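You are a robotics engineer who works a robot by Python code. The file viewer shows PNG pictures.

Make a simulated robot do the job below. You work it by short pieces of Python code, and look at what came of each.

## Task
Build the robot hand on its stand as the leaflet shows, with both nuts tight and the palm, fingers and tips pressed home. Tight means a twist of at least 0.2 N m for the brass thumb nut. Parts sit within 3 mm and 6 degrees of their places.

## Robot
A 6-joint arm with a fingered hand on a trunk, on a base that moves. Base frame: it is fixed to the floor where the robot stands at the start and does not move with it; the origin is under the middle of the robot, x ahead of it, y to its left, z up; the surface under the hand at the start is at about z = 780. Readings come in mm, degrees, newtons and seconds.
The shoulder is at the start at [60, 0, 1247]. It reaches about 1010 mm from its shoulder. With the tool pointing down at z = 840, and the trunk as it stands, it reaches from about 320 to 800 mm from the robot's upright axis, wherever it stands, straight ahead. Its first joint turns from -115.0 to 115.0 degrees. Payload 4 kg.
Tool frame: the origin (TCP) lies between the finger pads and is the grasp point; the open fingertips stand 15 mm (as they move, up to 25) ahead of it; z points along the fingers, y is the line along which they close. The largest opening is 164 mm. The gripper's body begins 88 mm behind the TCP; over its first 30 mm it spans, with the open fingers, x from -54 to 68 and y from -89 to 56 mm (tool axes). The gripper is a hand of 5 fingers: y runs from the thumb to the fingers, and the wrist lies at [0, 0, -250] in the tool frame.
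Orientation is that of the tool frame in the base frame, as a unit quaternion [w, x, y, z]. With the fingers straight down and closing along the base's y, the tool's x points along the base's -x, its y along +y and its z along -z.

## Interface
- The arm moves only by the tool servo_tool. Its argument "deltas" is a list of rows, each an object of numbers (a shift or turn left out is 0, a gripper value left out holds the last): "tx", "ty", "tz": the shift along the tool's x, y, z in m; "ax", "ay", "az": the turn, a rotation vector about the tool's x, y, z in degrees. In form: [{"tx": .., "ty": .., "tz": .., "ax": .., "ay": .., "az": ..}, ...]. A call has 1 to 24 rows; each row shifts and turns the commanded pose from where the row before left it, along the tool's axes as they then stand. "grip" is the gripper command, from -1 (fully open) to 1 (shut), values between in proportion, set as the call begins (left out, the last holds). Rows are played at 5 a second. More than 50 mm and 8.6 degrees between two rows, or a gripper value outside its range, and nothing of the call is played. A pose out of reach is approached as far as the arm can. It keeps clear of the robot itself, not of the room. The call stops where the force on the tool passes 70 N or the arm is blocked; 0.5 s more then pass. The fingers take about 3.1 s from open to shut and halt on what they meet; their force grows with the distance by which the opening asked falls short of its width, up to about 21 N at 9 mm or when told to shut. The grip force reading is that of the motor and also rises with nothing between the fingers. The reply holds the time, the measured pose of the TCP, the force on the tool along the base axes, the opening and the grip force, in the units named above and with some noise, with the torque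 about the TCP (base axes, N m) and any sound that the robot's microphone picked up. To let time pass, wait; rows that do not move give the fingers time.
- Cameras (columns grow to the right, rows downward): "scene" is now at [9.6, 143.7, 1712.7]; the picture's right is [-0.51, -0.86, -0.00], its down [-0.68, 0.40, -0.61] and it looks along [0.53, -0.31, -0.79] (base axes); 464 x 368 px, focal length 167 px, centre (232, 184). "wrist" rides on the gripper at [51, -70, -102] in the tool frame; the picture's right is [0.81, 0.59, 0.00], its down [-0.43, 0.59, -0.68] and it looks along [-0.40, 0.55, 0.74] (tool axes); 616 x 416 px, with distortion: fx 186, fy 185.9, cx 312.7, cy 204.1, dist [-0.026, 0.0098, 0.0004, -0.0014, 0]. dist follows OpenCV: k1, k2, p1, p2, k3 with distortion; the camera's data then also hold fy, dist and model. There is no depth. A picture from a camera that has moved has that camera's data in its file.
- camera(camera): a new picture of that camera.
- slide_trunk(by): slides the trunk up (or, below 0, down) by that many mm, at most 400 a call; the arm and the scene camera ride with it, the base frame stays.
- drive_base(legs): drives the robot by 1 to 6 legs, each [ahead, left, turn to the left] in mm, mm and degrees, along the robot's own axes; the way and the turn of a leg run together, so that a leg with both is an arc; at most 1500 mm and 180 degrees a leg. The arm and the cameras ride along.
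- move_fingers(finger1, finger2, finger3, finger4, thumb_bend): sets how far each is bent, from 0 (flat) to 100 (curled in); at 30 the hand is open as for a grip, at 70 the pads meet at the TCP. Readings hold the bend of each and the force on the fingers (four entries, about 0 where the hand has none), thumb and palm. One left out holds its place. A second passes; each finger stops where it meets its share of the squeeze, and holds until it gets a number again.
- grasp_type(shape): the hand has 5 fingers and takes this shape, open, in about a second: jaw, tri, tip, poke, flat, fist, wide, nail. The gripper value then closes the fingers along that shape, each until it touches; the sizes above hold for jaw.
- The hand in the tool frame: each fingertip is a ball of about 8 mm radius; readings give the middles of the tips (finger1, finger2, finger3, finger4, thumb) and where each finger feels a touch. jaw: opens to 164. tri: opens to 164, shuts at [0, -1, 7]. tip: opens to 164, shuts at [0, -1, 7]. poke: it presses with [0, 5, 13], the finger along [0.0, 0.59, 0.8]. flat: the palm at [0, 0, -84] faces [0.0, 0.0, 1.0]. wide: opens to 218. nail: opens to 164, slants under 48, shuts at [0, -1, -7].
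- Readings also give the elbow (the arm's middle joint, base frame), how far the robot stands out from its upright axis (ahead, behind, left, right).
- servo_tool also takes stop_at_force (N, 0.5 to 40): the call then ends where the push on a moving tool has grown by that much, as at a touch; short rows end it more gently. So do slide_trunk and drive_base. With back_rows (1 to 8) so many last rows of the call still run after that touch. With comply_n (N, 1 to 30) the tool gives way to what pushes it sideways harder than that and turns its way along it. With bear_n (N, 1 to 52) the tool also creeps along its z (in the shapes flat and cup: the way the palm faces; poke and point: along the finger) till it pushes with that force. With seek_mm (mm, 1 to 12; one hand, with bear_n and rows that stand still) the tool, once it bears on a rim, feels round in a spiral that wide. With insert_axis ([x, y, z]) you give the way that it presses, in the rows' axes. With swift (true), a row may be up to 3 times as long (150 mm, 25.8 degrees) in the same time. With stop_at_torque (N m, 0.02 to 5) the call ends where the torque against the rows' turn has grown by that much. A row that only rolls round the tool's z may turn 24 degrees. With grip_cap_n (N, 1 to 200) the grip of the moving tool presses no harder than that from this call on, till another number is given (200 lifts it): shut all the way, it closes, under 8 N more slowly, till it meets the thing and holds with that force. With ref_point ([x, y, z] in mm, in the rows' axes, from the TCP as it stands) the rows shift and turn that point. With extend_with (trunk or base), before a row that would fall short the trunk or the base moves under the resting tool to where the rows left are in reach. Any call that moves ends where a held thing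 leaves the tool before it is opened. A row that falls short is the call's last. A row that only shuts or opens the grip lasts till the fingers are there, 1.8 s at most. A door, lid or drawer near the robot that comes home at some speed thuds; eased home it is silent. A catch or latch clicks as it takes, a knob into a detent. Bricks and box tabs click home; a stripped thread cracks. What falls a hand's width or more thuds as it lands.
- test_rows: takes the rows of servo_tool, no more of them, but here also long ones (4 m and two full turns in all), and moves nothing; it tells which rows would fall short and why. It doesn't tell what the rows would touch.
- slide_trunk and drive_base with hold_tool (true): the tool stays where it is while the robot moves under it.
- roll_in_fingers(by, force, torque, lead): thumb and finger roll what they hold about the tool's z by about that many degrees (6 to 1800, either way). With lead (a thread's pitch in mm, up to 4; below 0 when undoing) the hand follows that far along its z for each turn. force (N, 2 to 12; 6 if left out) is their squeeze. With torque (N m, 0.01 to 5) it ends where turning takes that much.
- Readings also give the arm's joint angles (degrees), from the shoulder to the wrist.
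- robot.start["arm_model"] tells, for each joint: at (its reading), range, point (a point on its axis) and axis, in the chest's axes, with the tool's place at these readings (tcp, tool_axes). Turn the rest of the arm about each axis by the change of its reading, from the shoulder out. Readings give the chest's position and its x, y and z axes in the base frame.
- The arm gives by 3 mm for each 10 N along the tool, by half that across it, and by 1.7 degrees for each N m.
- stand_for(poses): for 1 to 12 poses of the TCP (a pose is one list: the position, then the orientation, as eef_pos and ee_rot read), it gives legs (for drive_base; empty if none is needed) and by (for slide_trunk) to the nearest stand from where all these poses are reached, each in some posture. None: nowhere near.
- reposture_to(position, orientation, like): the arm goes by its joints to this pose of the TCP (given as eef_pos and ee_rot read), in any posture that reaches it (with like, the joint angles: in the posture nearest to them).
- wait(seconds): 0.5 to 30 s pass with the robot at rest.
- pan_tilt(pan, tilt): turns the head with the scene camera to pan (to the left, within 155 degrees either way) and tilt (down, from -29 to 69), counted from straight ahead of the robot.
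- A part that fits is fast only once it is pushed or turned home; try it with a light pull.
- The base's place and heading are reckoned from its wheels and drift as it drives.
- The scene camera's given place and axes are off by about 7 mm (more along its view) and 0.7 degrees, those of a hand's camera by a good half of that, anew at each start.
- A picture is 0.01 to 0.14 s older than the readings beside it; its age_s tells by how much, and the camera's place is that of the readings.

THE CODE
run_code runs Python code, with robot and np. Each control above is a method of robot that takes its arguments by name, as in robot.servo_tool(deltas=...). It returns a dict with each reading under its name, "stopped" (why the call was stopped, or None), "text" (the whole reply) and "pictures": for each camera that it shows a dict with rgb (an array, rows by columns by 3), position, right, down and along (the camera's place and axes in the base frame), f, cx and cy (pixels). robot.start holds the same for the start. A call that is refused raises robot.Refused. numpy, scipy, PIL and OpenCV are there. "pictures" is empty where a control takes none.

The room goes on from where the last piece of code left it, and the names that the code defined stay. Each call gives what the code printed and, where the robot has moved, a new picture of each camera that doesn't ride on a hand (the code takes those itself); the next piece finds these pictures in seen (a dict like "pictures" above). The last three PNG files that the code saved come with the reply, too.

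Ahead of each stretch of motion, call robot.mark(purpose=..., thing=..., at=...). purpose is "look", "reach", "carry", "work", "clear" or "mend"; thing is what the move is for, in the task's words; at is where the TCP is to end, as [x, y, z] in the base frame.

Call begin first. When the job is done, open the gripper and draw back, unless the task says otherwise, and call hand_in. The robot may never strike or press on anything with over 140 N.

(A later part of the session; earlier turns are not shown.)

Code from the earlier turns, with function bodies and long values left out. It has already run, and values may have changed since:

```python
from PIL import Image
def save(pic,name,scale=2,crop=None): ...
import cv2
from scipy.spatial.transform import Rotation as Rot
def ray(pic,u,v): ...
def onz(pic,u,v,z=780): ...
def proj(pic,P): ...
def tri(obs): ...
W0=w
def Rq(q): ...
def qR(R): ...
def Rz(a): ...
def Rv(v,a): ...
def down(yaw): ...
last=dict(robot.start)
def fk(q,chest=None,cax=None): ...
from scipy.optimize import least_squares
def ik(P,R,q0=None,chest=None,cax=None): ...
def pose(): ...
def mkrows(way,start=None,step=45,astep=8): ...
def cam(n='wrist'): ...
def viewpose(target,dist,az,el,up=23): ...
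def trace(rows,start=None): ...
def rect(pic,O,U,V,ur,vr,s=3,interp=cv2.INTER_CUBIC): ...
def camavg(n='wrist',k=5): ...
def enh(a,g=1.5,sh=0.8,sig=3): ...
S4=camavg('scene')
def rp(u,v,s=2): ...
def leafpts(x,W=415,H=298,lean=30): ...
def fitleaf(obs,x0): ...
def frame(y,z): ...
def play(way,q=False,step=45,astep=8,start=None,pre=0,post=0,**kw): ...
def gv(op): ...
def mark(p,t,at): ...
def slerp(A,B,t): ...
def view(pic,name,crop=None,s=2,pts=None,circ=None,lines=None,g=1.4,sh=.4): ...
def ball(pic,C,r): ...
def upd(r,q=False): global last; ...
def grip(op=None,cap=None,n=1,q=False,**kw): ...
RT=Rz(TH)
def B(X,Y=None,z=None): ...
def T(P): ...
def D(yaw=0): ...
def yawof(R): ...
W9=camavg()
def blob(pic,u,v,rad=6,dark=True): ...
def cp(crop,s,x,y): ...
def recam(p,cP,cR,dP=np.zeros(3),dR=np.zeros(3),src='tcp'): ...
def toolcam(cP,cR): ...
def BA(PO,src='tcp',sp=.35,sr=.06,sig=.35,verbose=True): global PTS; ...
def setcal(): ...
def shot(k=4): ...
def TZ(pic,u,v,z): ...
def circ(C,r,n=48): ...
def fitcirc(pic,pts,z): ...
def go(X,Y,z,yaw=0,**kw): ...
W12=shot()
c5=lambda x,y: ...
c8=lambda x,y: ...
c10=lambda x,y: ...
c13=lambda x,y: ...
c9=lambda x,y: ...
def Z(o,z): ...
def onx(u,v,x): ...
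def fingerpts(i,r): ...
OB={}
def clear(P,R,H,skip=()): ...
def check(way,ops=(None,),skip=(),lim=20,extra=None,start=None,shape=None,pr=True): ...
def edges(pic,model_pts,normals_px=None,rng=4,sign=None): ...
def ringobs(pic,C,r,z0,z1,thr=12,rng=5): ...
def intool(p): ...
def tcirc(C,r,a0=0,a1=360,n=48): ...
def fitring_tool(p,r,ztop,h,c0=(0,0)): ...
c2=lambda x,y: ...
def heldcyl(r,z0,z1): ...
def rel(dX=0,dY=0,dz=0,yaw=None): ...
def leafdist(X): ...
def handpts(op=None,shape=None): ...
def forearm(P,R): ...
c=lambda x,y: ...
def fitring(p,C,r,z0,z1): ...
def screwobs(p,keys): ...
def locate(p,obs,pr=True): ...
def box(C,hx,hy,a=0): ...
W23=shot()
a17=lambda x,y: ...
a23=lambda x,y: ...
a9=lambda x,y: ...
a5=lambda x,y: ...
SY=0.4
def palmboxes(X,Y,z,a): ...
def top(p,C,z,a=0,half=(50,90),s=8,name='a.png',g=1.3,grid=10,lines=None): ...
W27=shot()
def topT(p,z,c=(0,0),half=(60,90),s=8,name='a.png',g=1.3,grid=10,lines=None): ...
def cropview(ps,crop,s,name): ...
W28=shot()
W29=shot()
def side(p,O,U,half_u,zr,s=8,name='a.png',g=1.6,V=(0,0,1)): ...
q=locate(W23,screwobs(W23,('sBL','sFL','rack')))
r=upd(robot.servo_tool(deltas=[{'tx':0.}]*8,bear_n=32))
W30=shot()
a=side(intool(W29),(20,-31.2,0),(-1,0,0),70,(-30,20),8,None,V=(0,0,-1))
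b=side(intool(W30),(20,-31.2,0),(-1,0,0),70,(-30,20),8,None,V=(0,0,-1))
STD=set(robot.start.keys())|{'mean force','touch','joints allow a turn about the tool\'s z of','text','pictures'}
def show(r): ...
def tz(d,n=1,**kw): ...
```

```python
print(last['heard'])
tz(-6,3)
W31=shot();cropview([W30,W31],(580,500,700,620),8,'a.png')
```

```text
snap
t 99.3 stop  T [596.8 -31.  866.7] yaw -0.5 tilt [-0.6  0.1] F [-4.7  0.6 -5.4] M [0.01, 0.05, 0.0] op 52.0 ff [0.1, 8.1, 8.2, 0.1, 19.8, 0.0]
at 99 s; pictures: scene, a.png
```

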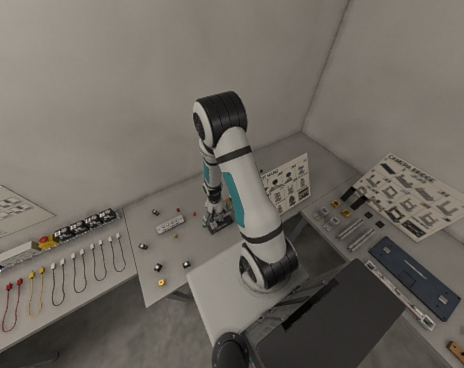

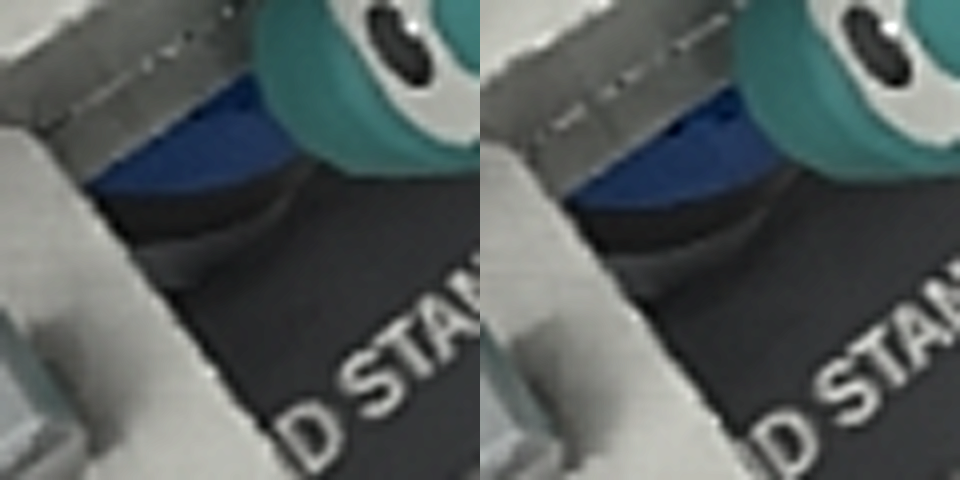

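```python
mark('clear','palm',B(592,-25,940))
grip(70)
palmboxes(590.7,-30.6,850,SY);OB['palm']=(590.7,-30.6,850,876,25,74,SY);OB['tblock']=(590.7-41,-30.6+45,850,878,15,14,SY);del OB['post']
t=T(pose()[0]);play([(B(t[0]-1,t[1],895),D(0),15),(B(t[0]-3,t[1]+6,938),D(0),30)])
W32=shot();view(W32,'a.png')
S6=camavg('scene');save(enh(S6['rgb'],1.4,.6,1),'b.png',10,(125,190,225,300))
for n,(u,v) in dict(A=(212,376),B=(139,578),C=(228,703),D=(399,687),nut1=(245,795),yel=(331,514),red=(347,359),org=(443,383),plate=(301,449)).items(): print(n,T(onz(S4,120+u/6,150+v/6,797)))
```

```text
t 101.5 stop  T [595.4 -30.8 867.5] yaw -0.5 tilt [-0.6  0.1] F [-0.2  0.1  0.5] M [0.01, 0.04, -0.02] op 72.3 ff [0.0, 0.0, 0.0, 0.0, 0.0, 0.1]
   tips [[25.4, 34.6, 7.3], [-24.7, 34.7, 5.8], [-0.3, -43.2, 6.0]] touch None
t 102.9 stop  T [594.6 -24.4 940.4] yaw -0.2 tilt [ 0.4 -0.2] F [ 0.  -0.5  0.2] M [-0.02, -0.01, 0.0] op 72.2 ff [0.0, 0.0, 0.0, 0.0, 0.0, 0.0]
A [832.1 280.5 797. ]
B [662.8 391.1 797. ]
C [520.1 350.9 797. ]
D [458.9 223.8 797. ]
nut1 [446.7 357.7 797. ]
yel [631.6 223.7 797. ]
red [780.7 155.5 797. ]
org [704.6  81.1 797. ]
plate [708.6 227.4 797. ]
at 103 s; pictures: scene, a.png, b.png
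```

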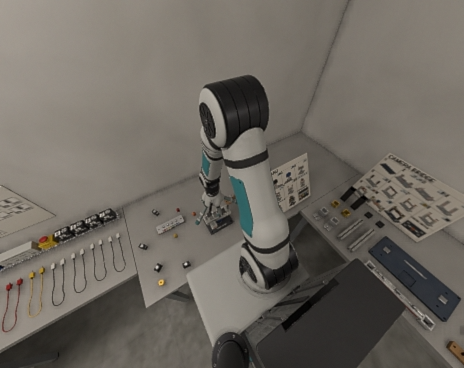

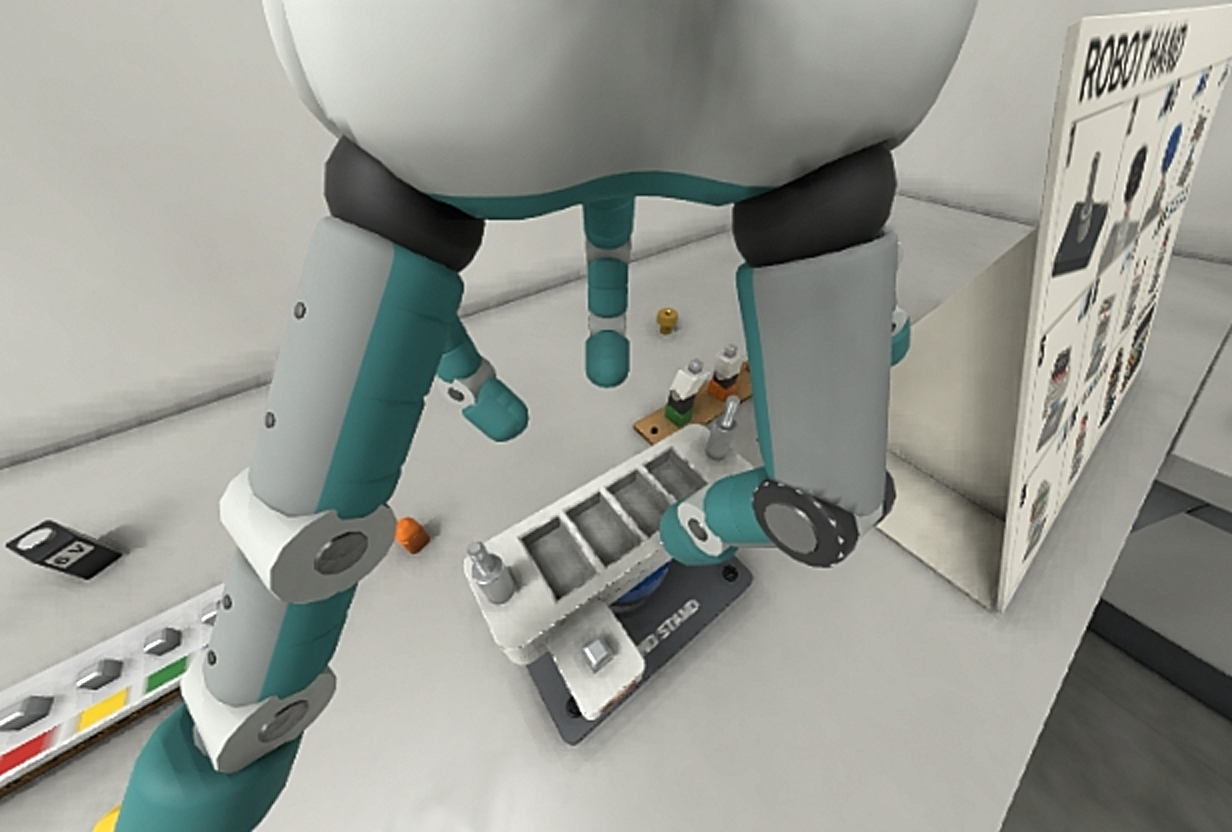

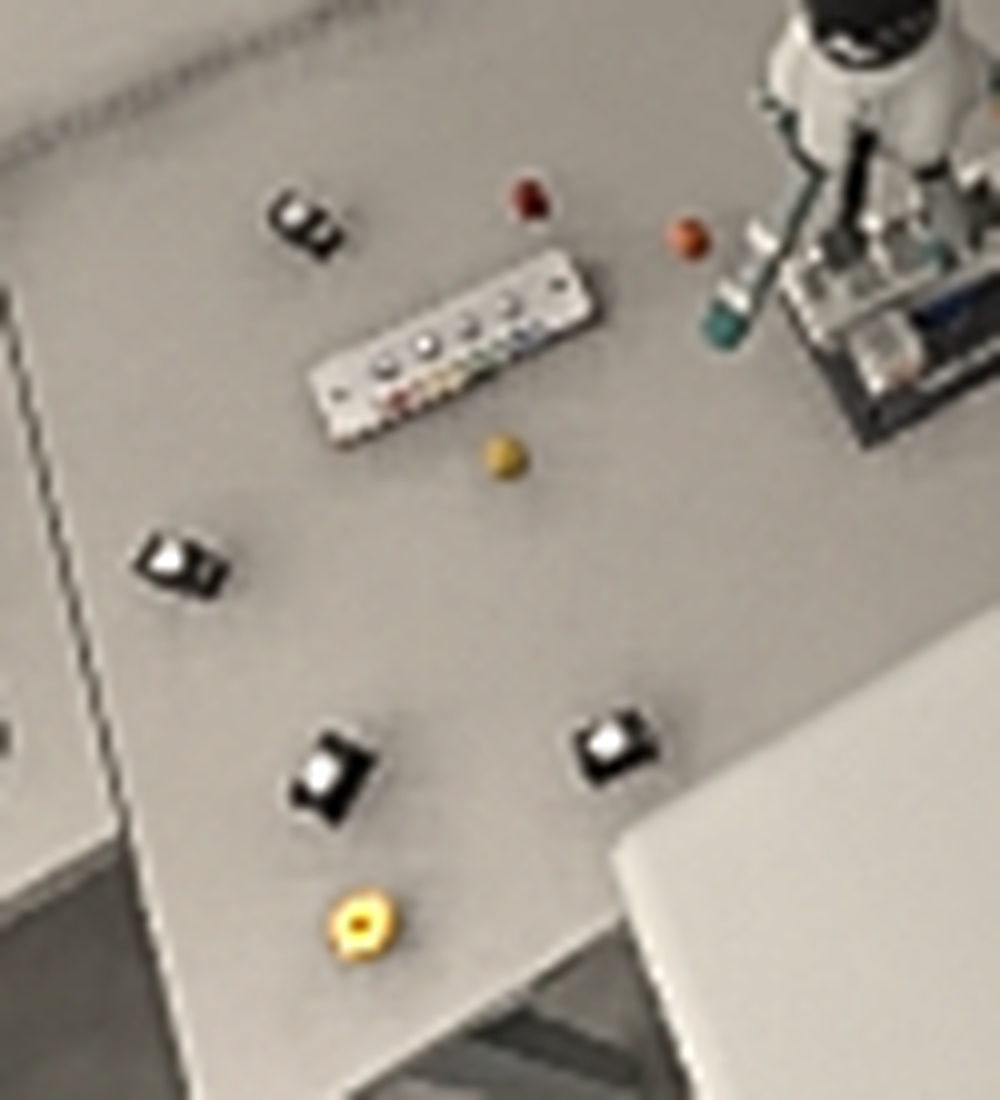

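```python
o=screwobs(W32,('sFR','rack'));o['nut2']=rp(668,312);o['LBL']=rp(1002,610)
q32=locate(W32,o)
top(q32,(590.7,-30.6),876,SY,(60,90),8,'a.png')
ims=[top(p,(834,283),z,0,(40,40),6,None,g=1.8) for z in (808,812) for p in (W9,W12,W32)]
Image.fromarray(np.vstack([np.hstack(ims[:3]),np.hstack(ims[3:])])).save('b.png')
ims=[top(S6,c,808,0,(40,40),4,None,g=1.6) for c in ((826,278),(658,388),(517,348),(456,222))]
ims2=[top(W0,c,808,0,(40,40),4,None,g=1.6) for c in ((826,278),(658,388),(517,348),(456,222))]
Image.fromarray(np.vstack([np.hstack(ims),np.hstack(ims2)])).save('c.png')
```

```text
fit T [595.0, -23.37, 940.2] shift [ 0.4  1.  -0.2] rot [0.07, 0.04, 0.05] res [-0.2  0.2  0.1  0.1  0.3 -0.2 -0.  -0.1]
at 103 s; pictures: a.png, b.png, c.png
```

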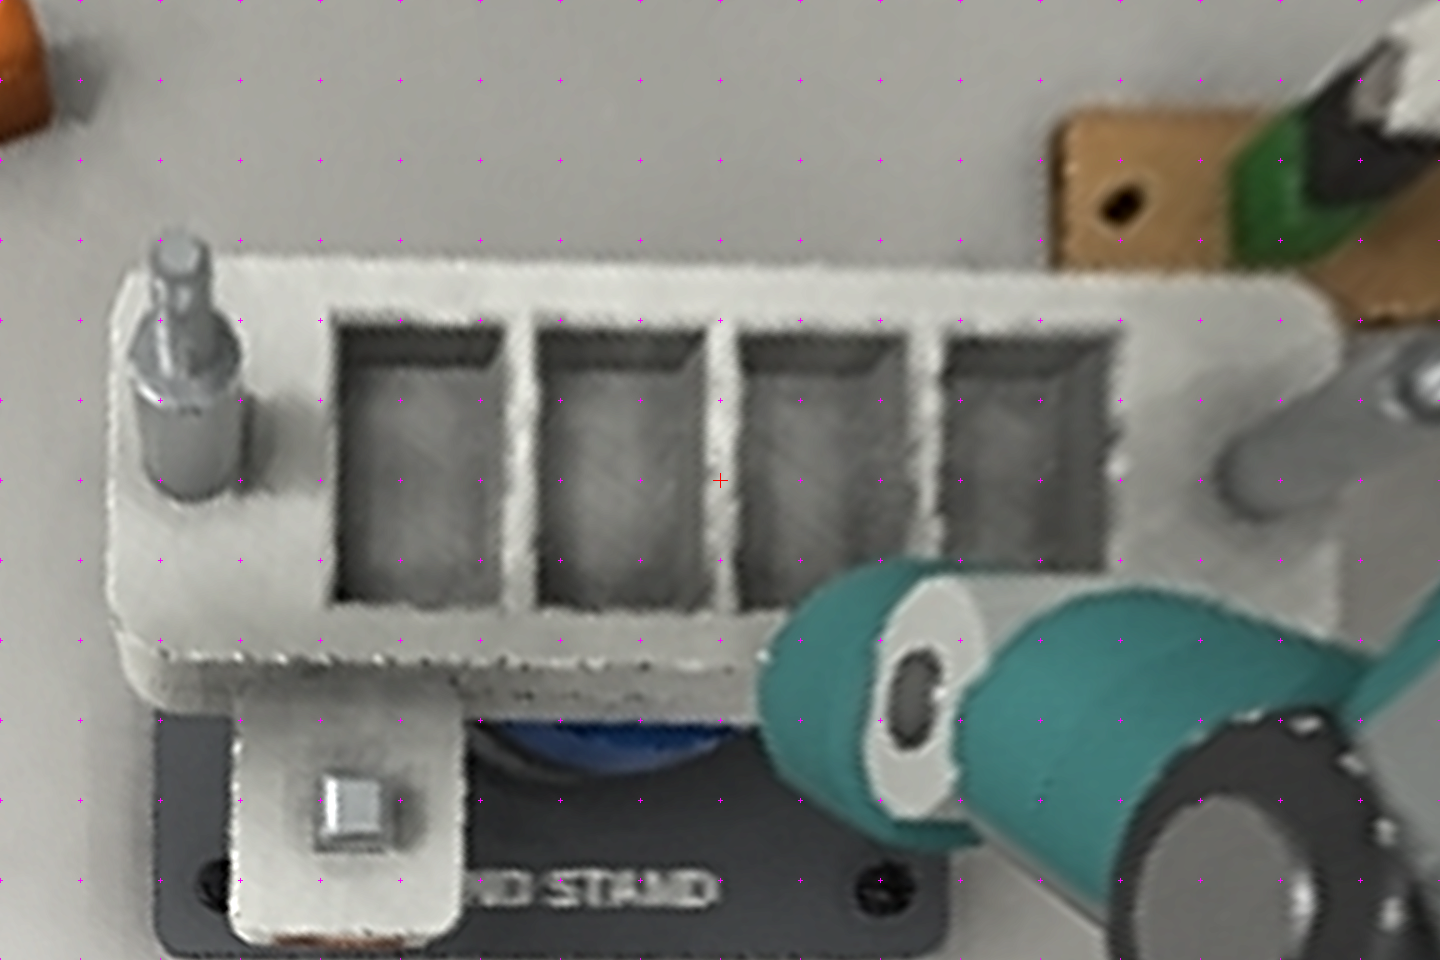

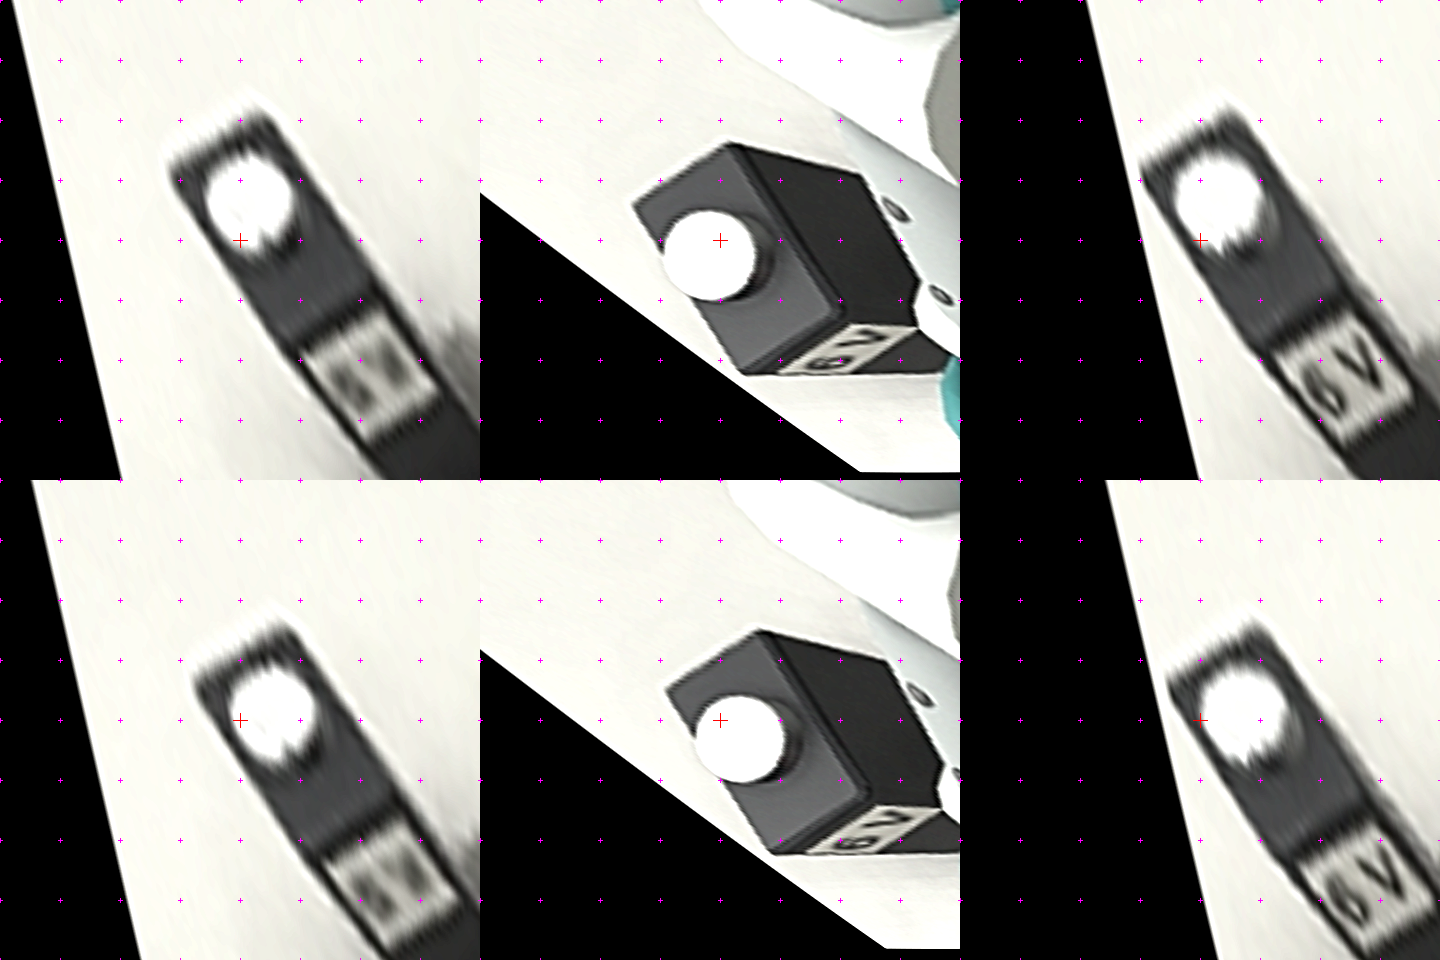

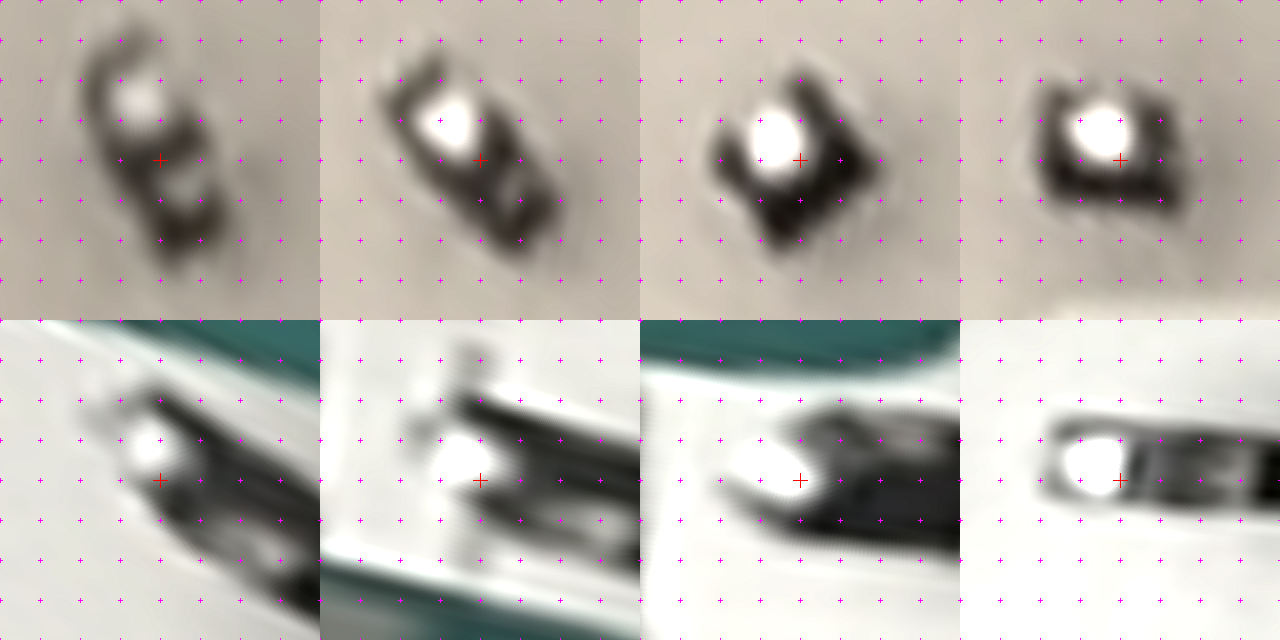

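```python
PALM=np.array([592.0,-30.8,876.]);PY=-0.55
OB.update(servoA=(830.2,274.6,780,816,17,10,31),servoB=(660,387,780,816,18,12,45),servoC=(517,348,780,816,18,12,130),servoD=(457,222,780,816,18,12,85),nut1=(446,353,780,805,13,13,0),yellow=(630,220,780,807,9,9,0),plate=(707,220,780,812,24,78,0))
def mf(f=None,t=None,side=None,q=False):
    kw={}
    if f is not None: kw.update(finger2=f,finger3=f)
    if t is not None: kw.update(thumb_bend=t)
    if side is not None: kw.update(finger1=side,finger4=side)
    r=upd(robot.move_fingers(**kw),q)
    if not q: print('   bend',r['bend'],'tips',[r['fingertips'][i] for i in (1,2,4)],'touch',[x for x in r.get('touch',[]) if x])
    return r
def at(C,yaw,off,z):
    """TCP pose that puts the point C at tool (x,y)=off"""
    v=Rz(yaw)@[off[1],off[0],0];return (B(C[0]-v[0],C[1]-v[1],z),D(yaw))
mark('reach','servo',at((830.2,274.6),31,(0,-14),811)[0])
mf(65.5,52.5,0)
way=[(B(660,90,935),D(10)),at((830.2,274.6),31,(0,-14),870),(*at((830.2,274.6),31,(0,-14),842),20)]
check(way,lim=30)
play(way,grip_cap_n=12)
W33=shot();view(W33,'a.png');print(last['fingertips'])
```

```text
t 104.2 stop  T [594.4 -24.4 940.2] yaw -0.2 tilt [ 0.4 -0.2] F [-0.7  0.2 -0.7] M [0.02, -0.0, -0.04] op 105.7 ff [0.0, 0.1, 0.0, 0.1, 0.0, 0.0]
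   bend [0.0, 61.0, 61.0, 6.0, 52.0] tips [[14.9, 20.0, 8.4], [-15.4, 20.1, 8.6], [0.7, -44.8, 6.2]] touch []
clearance {'studL': (4.9, 'th'), 'studR': (8.3, 'f4'), 'servoA': (15.3, 'th')}
t 107.1 stop  T [842.8 284.6 841.2] yaw 31.3 tilt [-0.1  0. ] F [ 0.7  0.2 -0.5] M [-0.01, 0.03, -0.04] op 98.3 ff [0.1, 0.1, 0.0, 0.0, 0.0, 0.0]
[[111.8, -35.5, -10.7], [10.9, 15.1, 6.1], [-11.4, 14.4, 6.3], [-111.0, -36.1, -9.3], [0.7, -44.8, 6.2]]
at 107 s; pictures: scene, a.png
```

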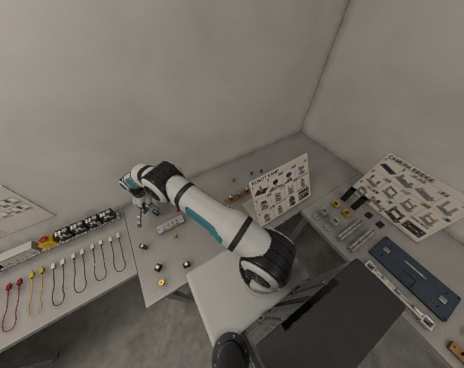

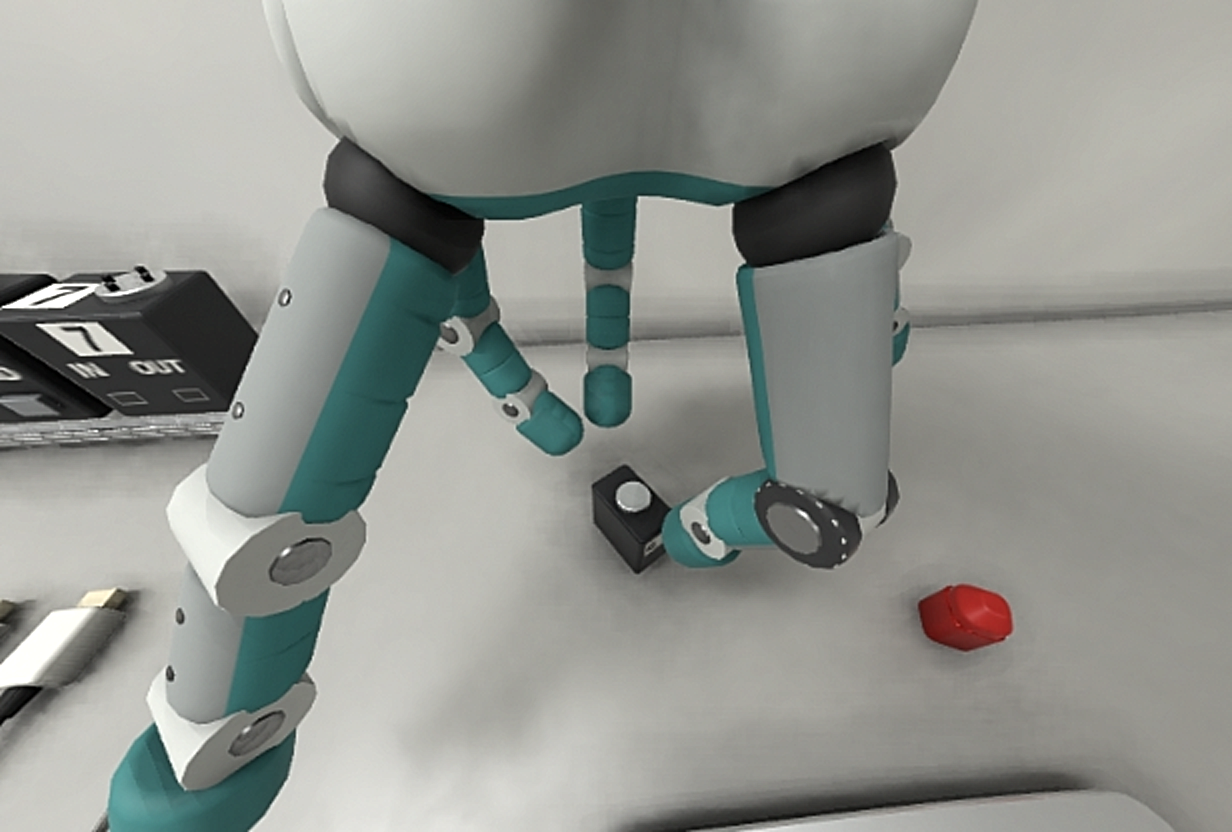

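```python
from scipy.spatial import ConvexHull
def teal(p):
    a=p['rgb'].astype(int);m=((a[...,1]-a[...,0]>14)&(a[...,2]-a[...,0]>12)&(np.abs(a[...,1]-a[...,2])<16)).astype(np.uint8);return cv2.dilate(m,np.ones((5,5),np.uint8))>0
def boxpts(X,Y,a,hx,hy,z0,z1,ch=0):
    c=[(x*hx,y*hy) for x in(-1,1) for y in(-1,1)] if not ch else [(x*(hx-d),y*(hy-ch+d)) for x in(-1,1) for y in(-1,1) for d in(0,ch)]
    return np.array([[X,Y,0]+Rz(a)@[u,v,z] for u,v in c for z in(z0,z1)])
def silfit(p,fn,x0,prior=None,rng=(4,2,1.5),sign=1,thr=6,chan=None,mask=None,name=None,s=10,g=1.8):
    """fn(x)->3D points (in the picture's frame); fits the convex outline. sign=1: darker inside"""
    a=p['rgb'].astype(np.float32);G=a.mean(2) if chan is None else chan(a);G=cv2.GaussianBlur(G,(0,0),.5);M=teal(p)
    if mask is not None: M=M|mask
    x=np.array(x0,float)
    for r in rng:
        m=proj(p,fn(x));h=ConvexHull(m).vertices;E=[]
        for i,j in zip(h,np.roll(h,-1)):
            L=np.linalg.norm(m[j]-m[i])
            if L<1: continue
            t=(m[j]-m[i])/L;n=np.array([t[1],-t[0]])
            for f in (np.arange(1.,L-.9,1.)/L if L>3 else [.5]):
                c=m[i]*(1-f)+m[j]*f;ss=np.arange(-r,r+.01,.125);q=(c+ss[:,None]*n).astype(np.float32)
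                if not(2<c[0]<613 and 2<c[1]<413): continue
                d=np.gradient(cv2.remap(G,q[None,:,0],q[None,:,1],cv2.INTER_CUBIC)[0])*8*sign;k=d.argmax();e=q[k]
                if d[k]>thr and 0<k<len(ss)-1 and not M[int(round(e[1])),int(round(e[0]))]: E.append((i,j,f,n,e))
        I=np.array([e[0] for e in E]);J=np.array([e[1] for e in E]);F=np.array([e[2] for e in E])[:,None];N=np.array([e[3] for e in E]);Q=np.array([e[4] for e in E])
        def f(x):
            m=proj(p,fn(x));r=((m[I]*(1-F)+m[J]*F-Q)*N).sum(1)
            return r if prior is None else np.r_[r,(x-x0)/np.array(prior)*.5]
        S=least_squares(f,x,loss='cauchy',f_scale=.35);x=S.x
    if name:
        m=proj(p,fn(x));h=ConvexHull(m).vertices;c=m.mean(0);R_=int(np.ptp(m,axis=0).max()/2+14);cu,cv=int(2*(615.5-c[0])),int(2*(415.5-c[1]));cu-=cu%2;cv-=cv%2
        crop=(max(0,cu-2*R_),max(0,cv-2*R_),min(1232,cu+2*R_),min(832,cv+2*R_));im=view(p,None,crop,s,lines=[fn(x)[np.r_[h,h[0]]]],g=g)
        for e in Q: cv2.circle(im,(int((615.5-e[0]-crop[0]//2)*s-.5),int((415.5-e[1]-crop[1]//2)*s-.5)),1,(255,0,0),-1)
        if name is True: return x,im
        Image.fromarray(im).save(name)
    return x,(len(E),round(float(np.median(np.abs(S.fun[:len(E)]))),2))
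ZT=782.
BW=lambda X:np.array(X)@RT.T
x,e=silfit(W33,lambda x:BW(boxpts(x[0],x[1],x[2],x[3],x[4],ZT,ZT+x[5],.5)),[830.2,274.6,31,16.5,10,30],prior=[5,5,5,2,2,3],name='a.png');print(np.round(x,2).tolist(),e)
x2,e=silfit(W12,lambda x:BW(boxpts(x[0],x[1],x[2],x[3],x[4],ZT,ZT+x[5],.5)),[830.2,274.6,31,16.5,10,30],prior=[5,5,5,2,2,3],rng=(8,4,2),name='b.png',s=5);print(np.round(x2,2).tolist(),e)
```

```text
[828.89, 275.19, 32.93, 16.21, 9.38, 32.23] (111, 0.14)
Traceback (most recent call last):
  File "code71", line 39, in <module>
    x2,e=silfit(W12,lambda x:BW(boxpts(x[0],x[1],x[2],x[3],x[4],ZT,ZT+x[5],.5)),[830.2,274.6,31,16.5,10,30],prior=[5,5,5,2,2,3],rng=(8,4,2),name='b.png',s=5);print(np.round(x2,2).tolist(),e)
         ~~~~~~^^^^^^^^^^^^^^^^^^^^^^^^^^^^^^^^^^^^^^^^^^^^^^^^^^^^^^^^^^^^^^^^^^^^^^^^^^^^^^^^^^^^^^^^^^^^^^^^^^^^^^^^^^^^^^^^^^^^^^^^^^^^^^^^^^^^^^^^^^^^^^
  File "code71", line 23, in silfit
    if d[k]>thr and 0<k<len(ss)-1 and not M[int(round(e[1])),int(round(e[0]))]: E.append((i,j,f,n,e))
                                          ~^^^^^^^^^^^^^^^^^^^^^^^^^^^^^^^^^^^
IndexError: index 617 is out of bounds for axis 1 with size 616
at 107 s; pictures: a.png
```

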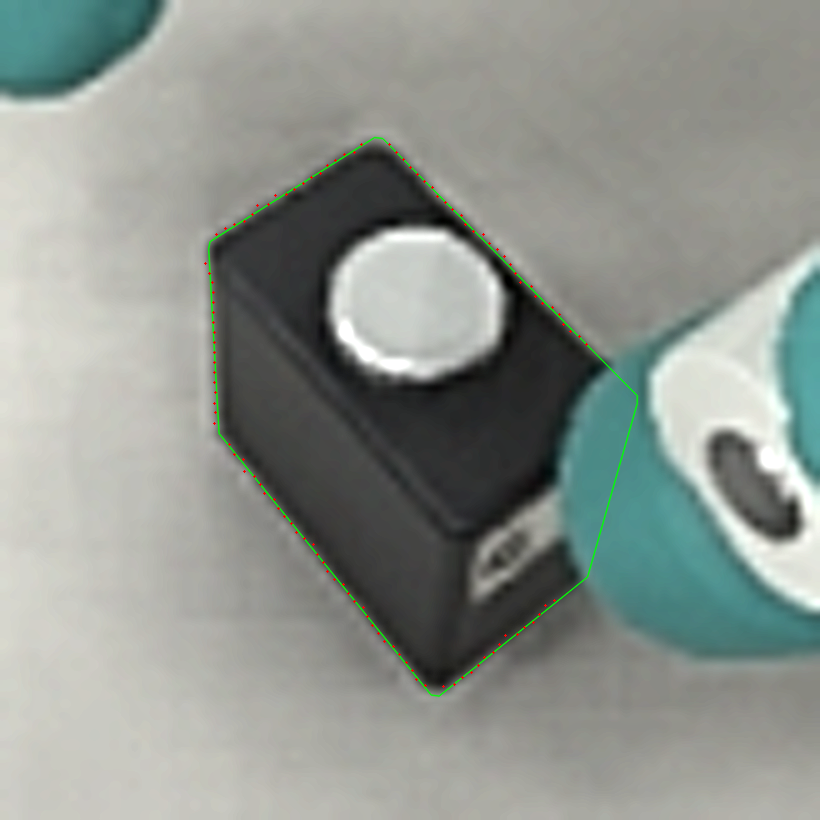

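```python
import inspect
def servofn(z0): return lambda x:BW(boxpts(x[0],x[1],x[2],16.6,9.9,z0,z0+30.6,.5))
x,e=silfit(W33,servofn(ZT),[829,275,32.5]);print(np.round(x,2).tolist(),e)
def safe(way,lim=7,skip=(),**kw):
    c=check(way,skip=skip,lim=max(lim,15),**kw)
    if c<lim: raise RuntimeError('clearance %.1f'%c)
w=at(x,x[2],(0,-14.5),811.5)
play([(w[0]+[0,0,18],w[1],12),(*w,6)],stop_at_force=3)
mf(76,66)
W34=shot();view(W34,'a.png',(480,340,760,600),7,g=1.8)
```

```text
[829.48, 274.99, 32.47] (112, 0.2)
t 109.3 stop  T [841.8 281.8 812.1] yaw 32.1 tilt [0.5 0.1] F [-0.6  1.   0.1] M [-0.0, -0.01, 0.02] op 98.3 ff [0.1, 0.0, 0.1, 0.1, 0.0, 0.0]
t 110.6 stop  T [840.6 282.7 813.5] yaw 32.1 tilt [0.5 0.1] F [-0.5  0.2  2.5] M [-0.09, 0.11, -0.04] op 99.2 ff [0.0, 4.1, 4.2, 0.0, 5.5, 0.1]
   bend [0.0, 70.0, 70.0, 6.0, 61.0] tips [[7.6, 8.4, 4.9], [-7.1, 7.7, 4.0], [0.2, -37.9, 11.8]] touch [[4.0, 4.1, 5.1], [-3.5, 3.6, 5.9], [0.0, -31.9, 12.1]]
at 111 s; pictures: scene, a.png
```

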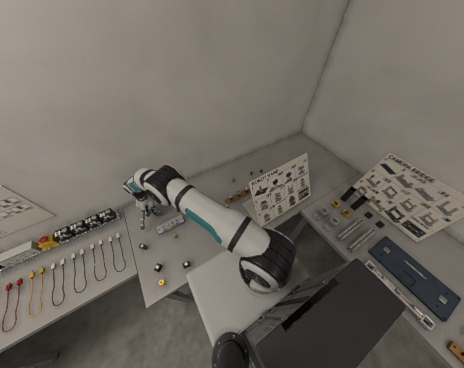

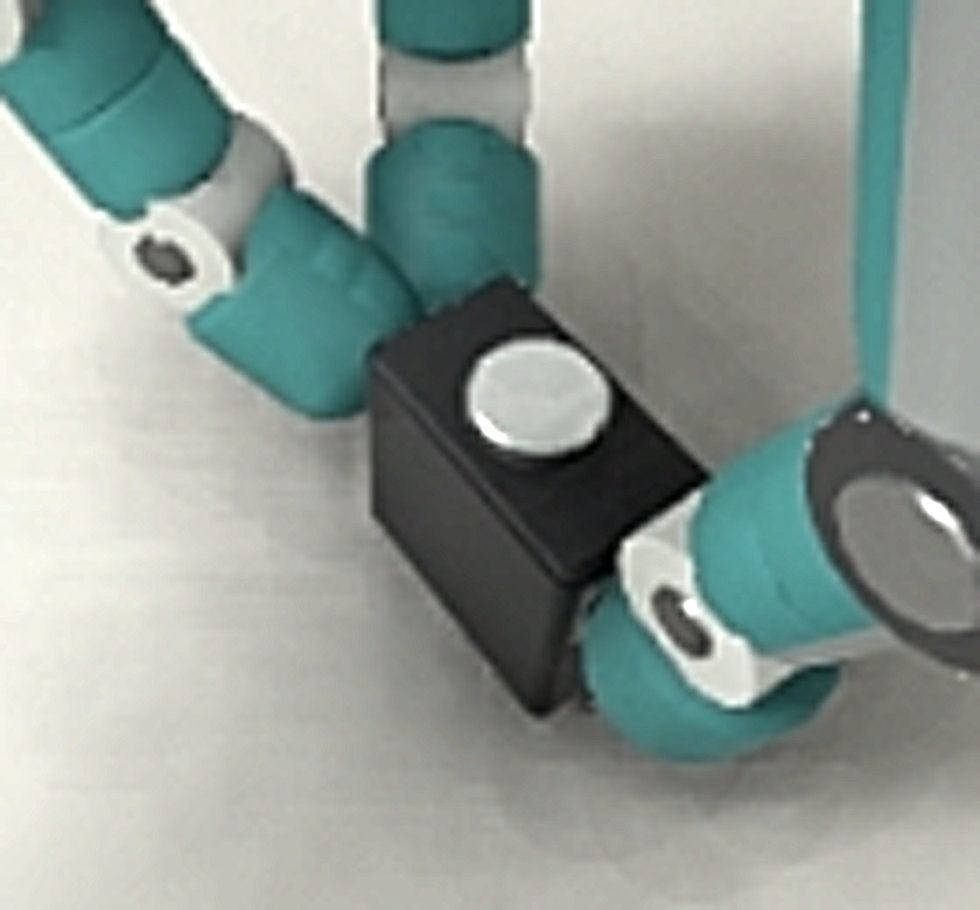

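```python
mf(72,58)
W34=shot();view(W34,'a.png',(480,340,760,600),7,g=1.8);print(last['text'])
```

```text
t 111.9 stop  T [841.  280.4 811.2] yaw 32.1 tilt [0.5 0.1] F [ 0.3 -0.5  0. ] M [-0.03, 0.02, -0.04] op 98.7 ff [0.0, 5.6, 0.0, 0.0, 5.6, 0.1]
   bend [0.0, 70.0, 69.0, 6.0, 56.0] tips [[6.0, 6.9, 7.4], [-7.3, 7.6, 7.2], [0.5, -39.3, 9.2]] touch [[3.2, 3.1, 5.9], [0.2, -33.8, 9.4]]
time: 111.9
eef_pos: [880.7, -101.3, 811.2]
ee_rot: [0.004, 0.662, 0.75, 0.002]
ft_force: [0.0, -0.6, 0.0]
mean force: [-0.05, 0.22, 0.46]
torque: [-0.02, 0.03, -0.04]
opening: 98.7
gripper_force: 5.3
shape: fingers
bend: [0.0, 70.0, 69.0, 6.0, 56.0]
finger forces: [0.0, 5.6, 0.0, 0.0, 5.6, 0.1]
fingertips: [[111.8, -35.5, -10.7], [6.0, 6.9, 7.4], [-7.3, 7.6, 7.2], [-111.0, -36.1, -9.3], [0.5, -39.3, 9.2]]
touch: [-, [3.2, 3.1, 5.9], -, -, [0.2, -33.8, 9.4]]
joint angles: [-26.0, 75.0, 0.0, 56.0, -0.2, 48.4, -6.0]
elbow: [547.5, -107.4, 1301.7]
trunk travel left (down, up): [-775.0, 215.0]
robot x, y, heading: [140.6, -86.2, -24.8]
stands out: [734.0, 352.0, 389.0, 308.0]
chest position: [144.5, -86.0, 1247.6]
chest axes: [[0.9067, -0.4218, -0.0021], [0.4218, 0.9067, -0.002], [0.0028, 0.001, 1.0]]
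head pan, tilt: [-30.7, 52.3]
at 112 s; pictures: scene, a.png
```

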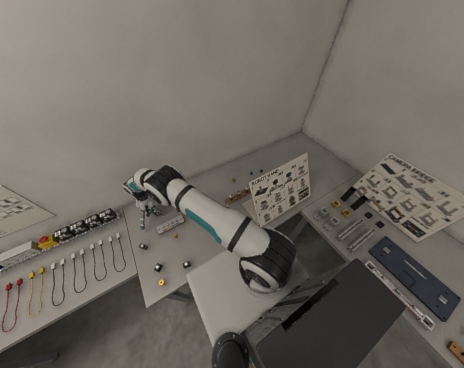

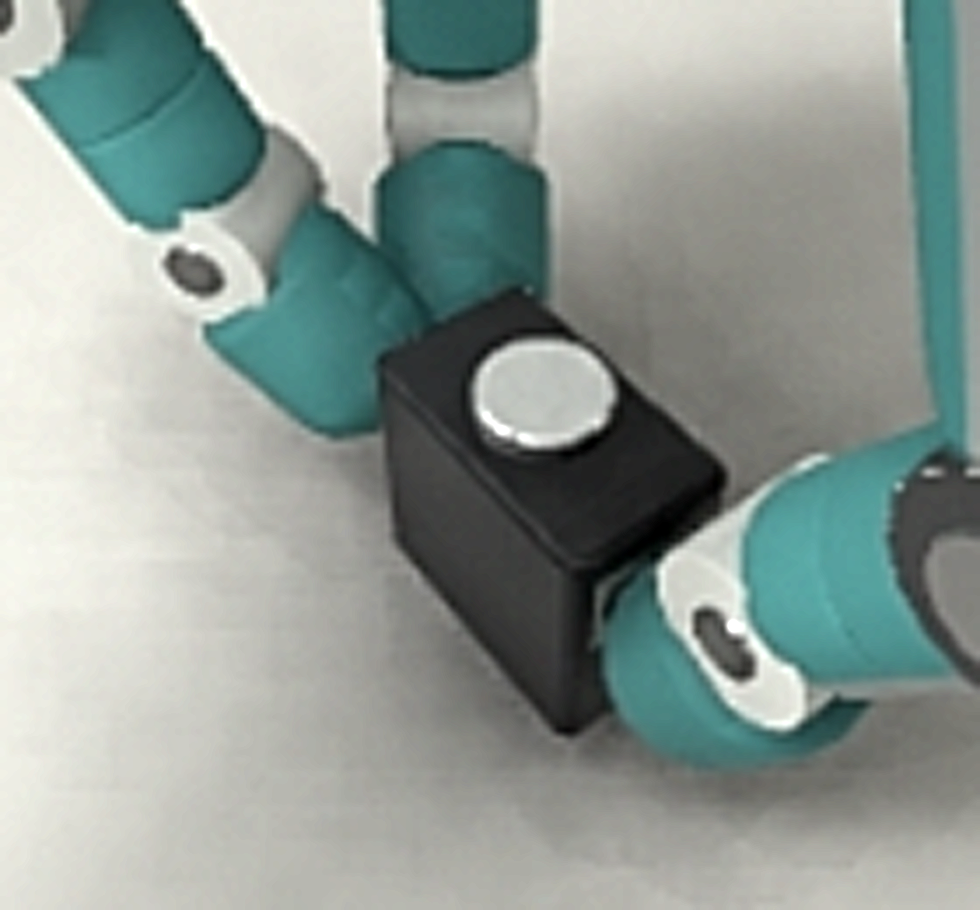

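```python
def heldbox(hx,hy,h,ch=.5):
    """x=(tool x, tool y, tool z of top, rx, ry, rz); long side along tool y"""
    L=boxpts(0,0,0,hy,hx,0,h,ch)
    return lambda x:L@Rot.from_rotvec(x[3:6],degrees=True).as_matrix().T+x[:3]
HS=heldbox(16.6,9.9,30.6)
def fitheld(p,fn,x0,prior,name='a.png',**kw):
    x,e=silfit(intool(p),fn,x0,prior=prior,name=name,**kw);print('held',np.round(x,2).tolist(),e);return x
x=fitheld(W34,HS,[0,-15,-2,0,0,0],[3,3,2,8,4,4],rng=(5,3,2,1.5))
```

```text
held [-0.7, -15.73, 0.09, 5.72, 0.8, 1.08] (98, 0.17)
at 112 s; pictures: a.png
```

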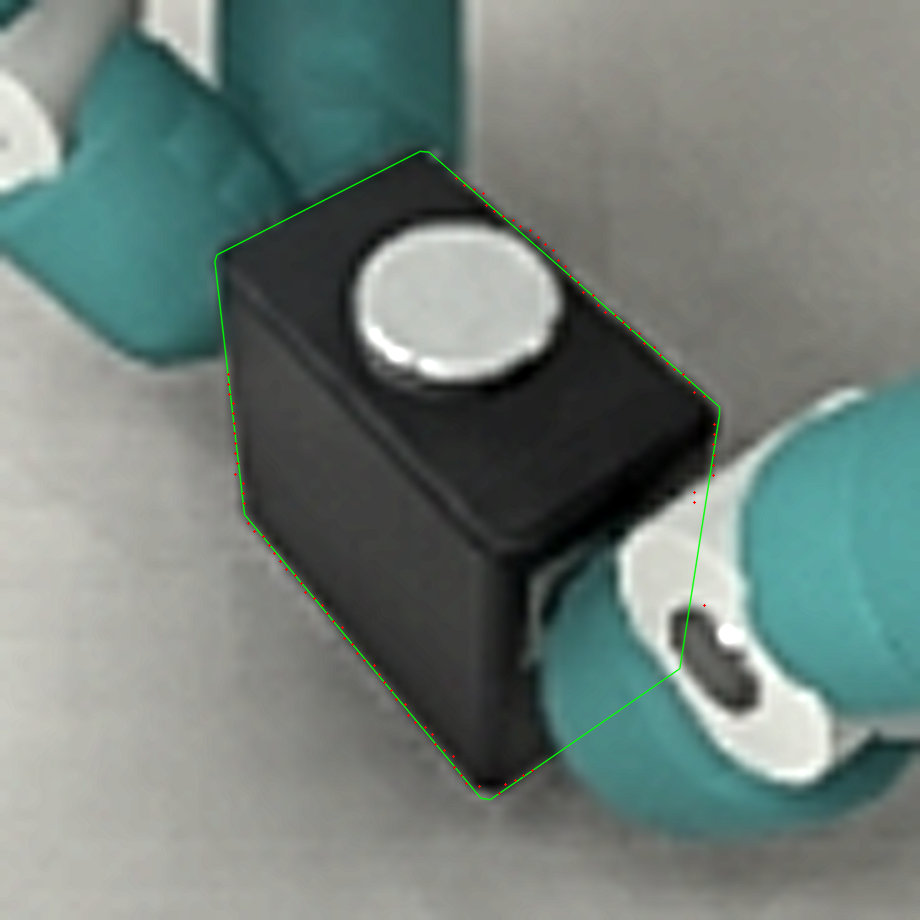

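```python
mark('mend','servo',pose()[0])
mf(67,53.5)
grip(cap=10)
W34=shot();x=fitheld(W34,HS,[0,-15,-1,0,0,0],[5,5,2,8,4,4],rng=(7,4,2,1.5));print(last['shape'],last['fingertips'])
```

```text
t 112.9 stop  T [841.  280.4 811. ] yaw 32.1 tilt [0.4 0. ] F [ 0.5  0.3 -0.7] M [0.01, -0.03, 0.0] op 98.6 ff [0.0, 0.0, 0.0, 0.1, 0.0, 0.0]
   bend [0.0, 67.0, 67.0, 6.0, 53.0] tips [[8.1, 11.2, 7.4], [-8.7, 12.2, 7.1], [0.6, -43.8, 6.9]] touch []
t 114.2 stop  T [840.9 280.3 810.8] yaw 32.1 tilt [0.4 0. ] F [-0.1 -0.4 -0.1] M [-0.0, -0.02, -0.01] op 31.1 ff [0.1, 8.7, 7.7, 0.0, 9.6, 0.0]
   tips [[6.0, 5.4, 7.4], [-5.5, 6.4, 6.9], [-0.3, -38.9, 7.1]] touch [None, [3.3, 3.0, 6.9], [-5.0, 3.1, 7.0], None, [-0.1, -32.6, 6.6]]
held [0.02, -16.08, -0.95, -1.82, 1.26, -1.21] (93, 0.17)
tip [[104.9, -34.1, -4.0], [6.0, 5.4, 7.4], [-5.5, 6.4, 6.9], [-104.7, -34.0, -4.1], [-0.3, -38.9, 7.1]]
at 114 s; pictures: scene, a.png
```

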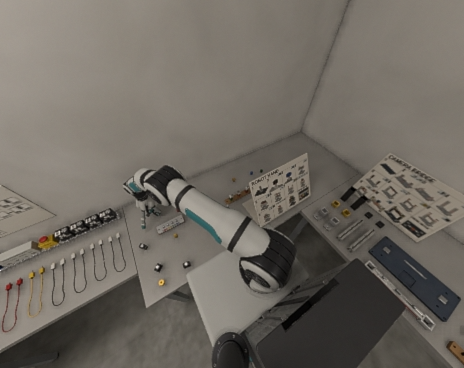

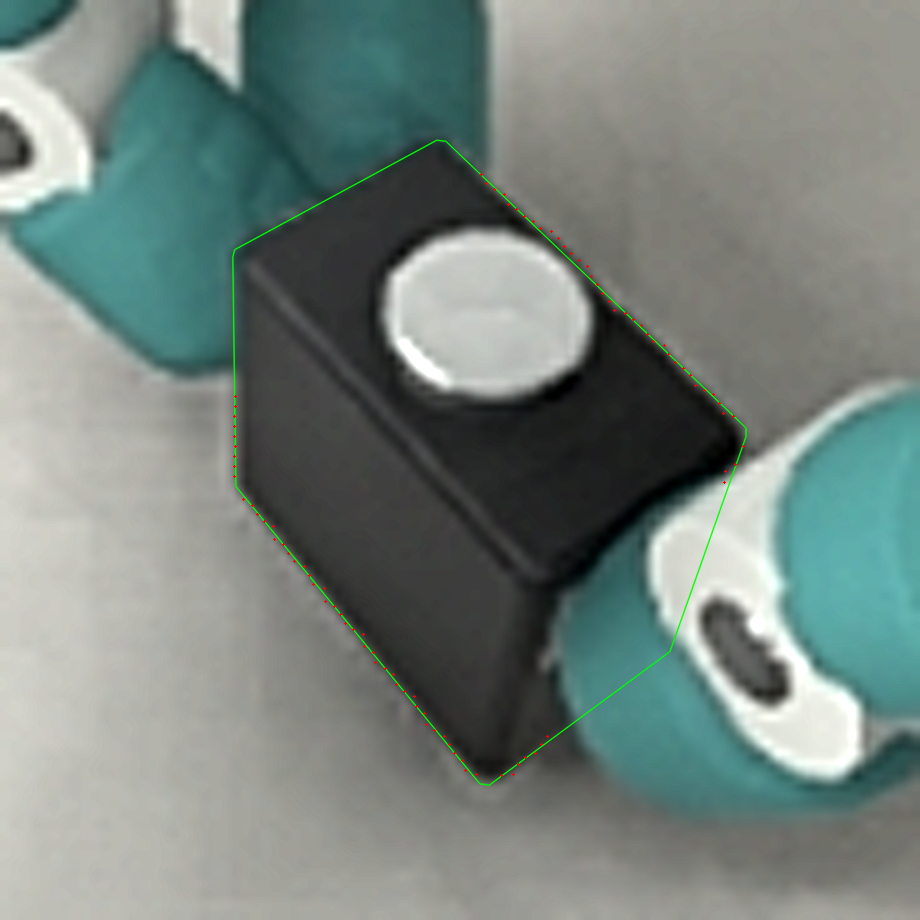

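```python
def handpts(op=None,shape=None):
    shape=shape or last['shape']
    rs=[np.hypot(*f[:2]) for f in last['fingertips']] if op is None else [(119 if (i in(0,3) and shape!='jaw') else op/2+8) for i in range(5)]
    if shape=='fingers' and op is None: rs[0]=rs[3]=max(rs[0],rs[3],115)
    o=sum([fingerpts(i,r) for i,r in enumerate(rs)],[])
    if shape not in('jaw','fingers'):
        for r in (90,105,119): o+=fingerpts(0,r)+fingerpts(3,r)
    o+=[[0,0,z,58,5] for z in(-140,-180,-220,-260,-320)]+[[53,-73,-118,24,6]]
    return np.array(o)
def pocket(i): return PALM+Rz(PY)@[0,37.7-25.13*(i-1),0]
palmboxes(*PALM[:2],850,PY);OB['palm']=(*PALM[:2],850,876,25,74,PY);OB['tblock']=(PALM[0]-41,PALM[1]+45,850,878,15,14,PY)
for s_,k in ((1,'studL'),(-1,'studR')):
    c=PALM+Rz(PY)@[0,66.5*s_,0];OB[k]=(c[0],c[1],850,918,2.5,2.5,0);OB[k+'s']=(c[0],c[1],850,900,4.5,4.5,0)
HSERVO=np.array([[x,y-16,z,3,7] for x in(-7,7) for y in(-14,0,14) for z in(2,27)])
del OB['servoA']
mark('carry','servo',at(pocket(4),PY,(0,-16),896)[0])
mf(side=0)
t=T(pose()[0])
way=[(B(t[0],t[1],830),D(32),10),(B(790,200,900),D(22)),(B(670,-55,940),D(PY)),at(pocket(4),PY,(0,-16),932),(*at(pocket(4),PY,(0,-16),913),12)]
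safe(way,4,extra=HSERVO)
play(way)
W35=shot();view(W35,'a.png');x=fitheld(W35,HS,[0,-16,-1,0,0,0],[3,3,1,4,4,4],name='b.png')
```

```text
t 115.2 stop  T [841.  280.4 810.9] yaw 32.1 tilt [ 0.5 -0. ] F [-1.   0.4  0.6] M [0.02, -0.02, -0.02] op 90.4 ff [0.0, 6.5, 6.0, 0.0, 8.0, 0.1]
   bend [14.0, 68.0, 68.0, 12.0, 56.0] tips [[6.5, 8.7, 6.9], [-5.0, 9.2, 7.9], [-0.2, -36.4, 5.3]] touch [[5.0, 4.5, 8.1], [-4.5, 5.8, 7.8], [-0.1, -32.9, 6.6]]
clearance {'palm': (7.0, 'held'), 'studL': (9.0, 'f1'), 'studRs': (14.3, 'held')}
t 118.8 stop  T [609.1 -69.2 916. ] yaw -0.6 tilt [-0.4  0.1] F [0.3 0.1 0.8] M [-0.03, -0.01, 0.0] op 91.3 ff [0.1, 6.4, 6.0, 0.0, 7.8, 0.0]
held [0.33, -13.71, -0.5, 1.0, 0.46, -1.97] (66, 0.18)
at 119 s; pictures: scene, a.png, b.png
```

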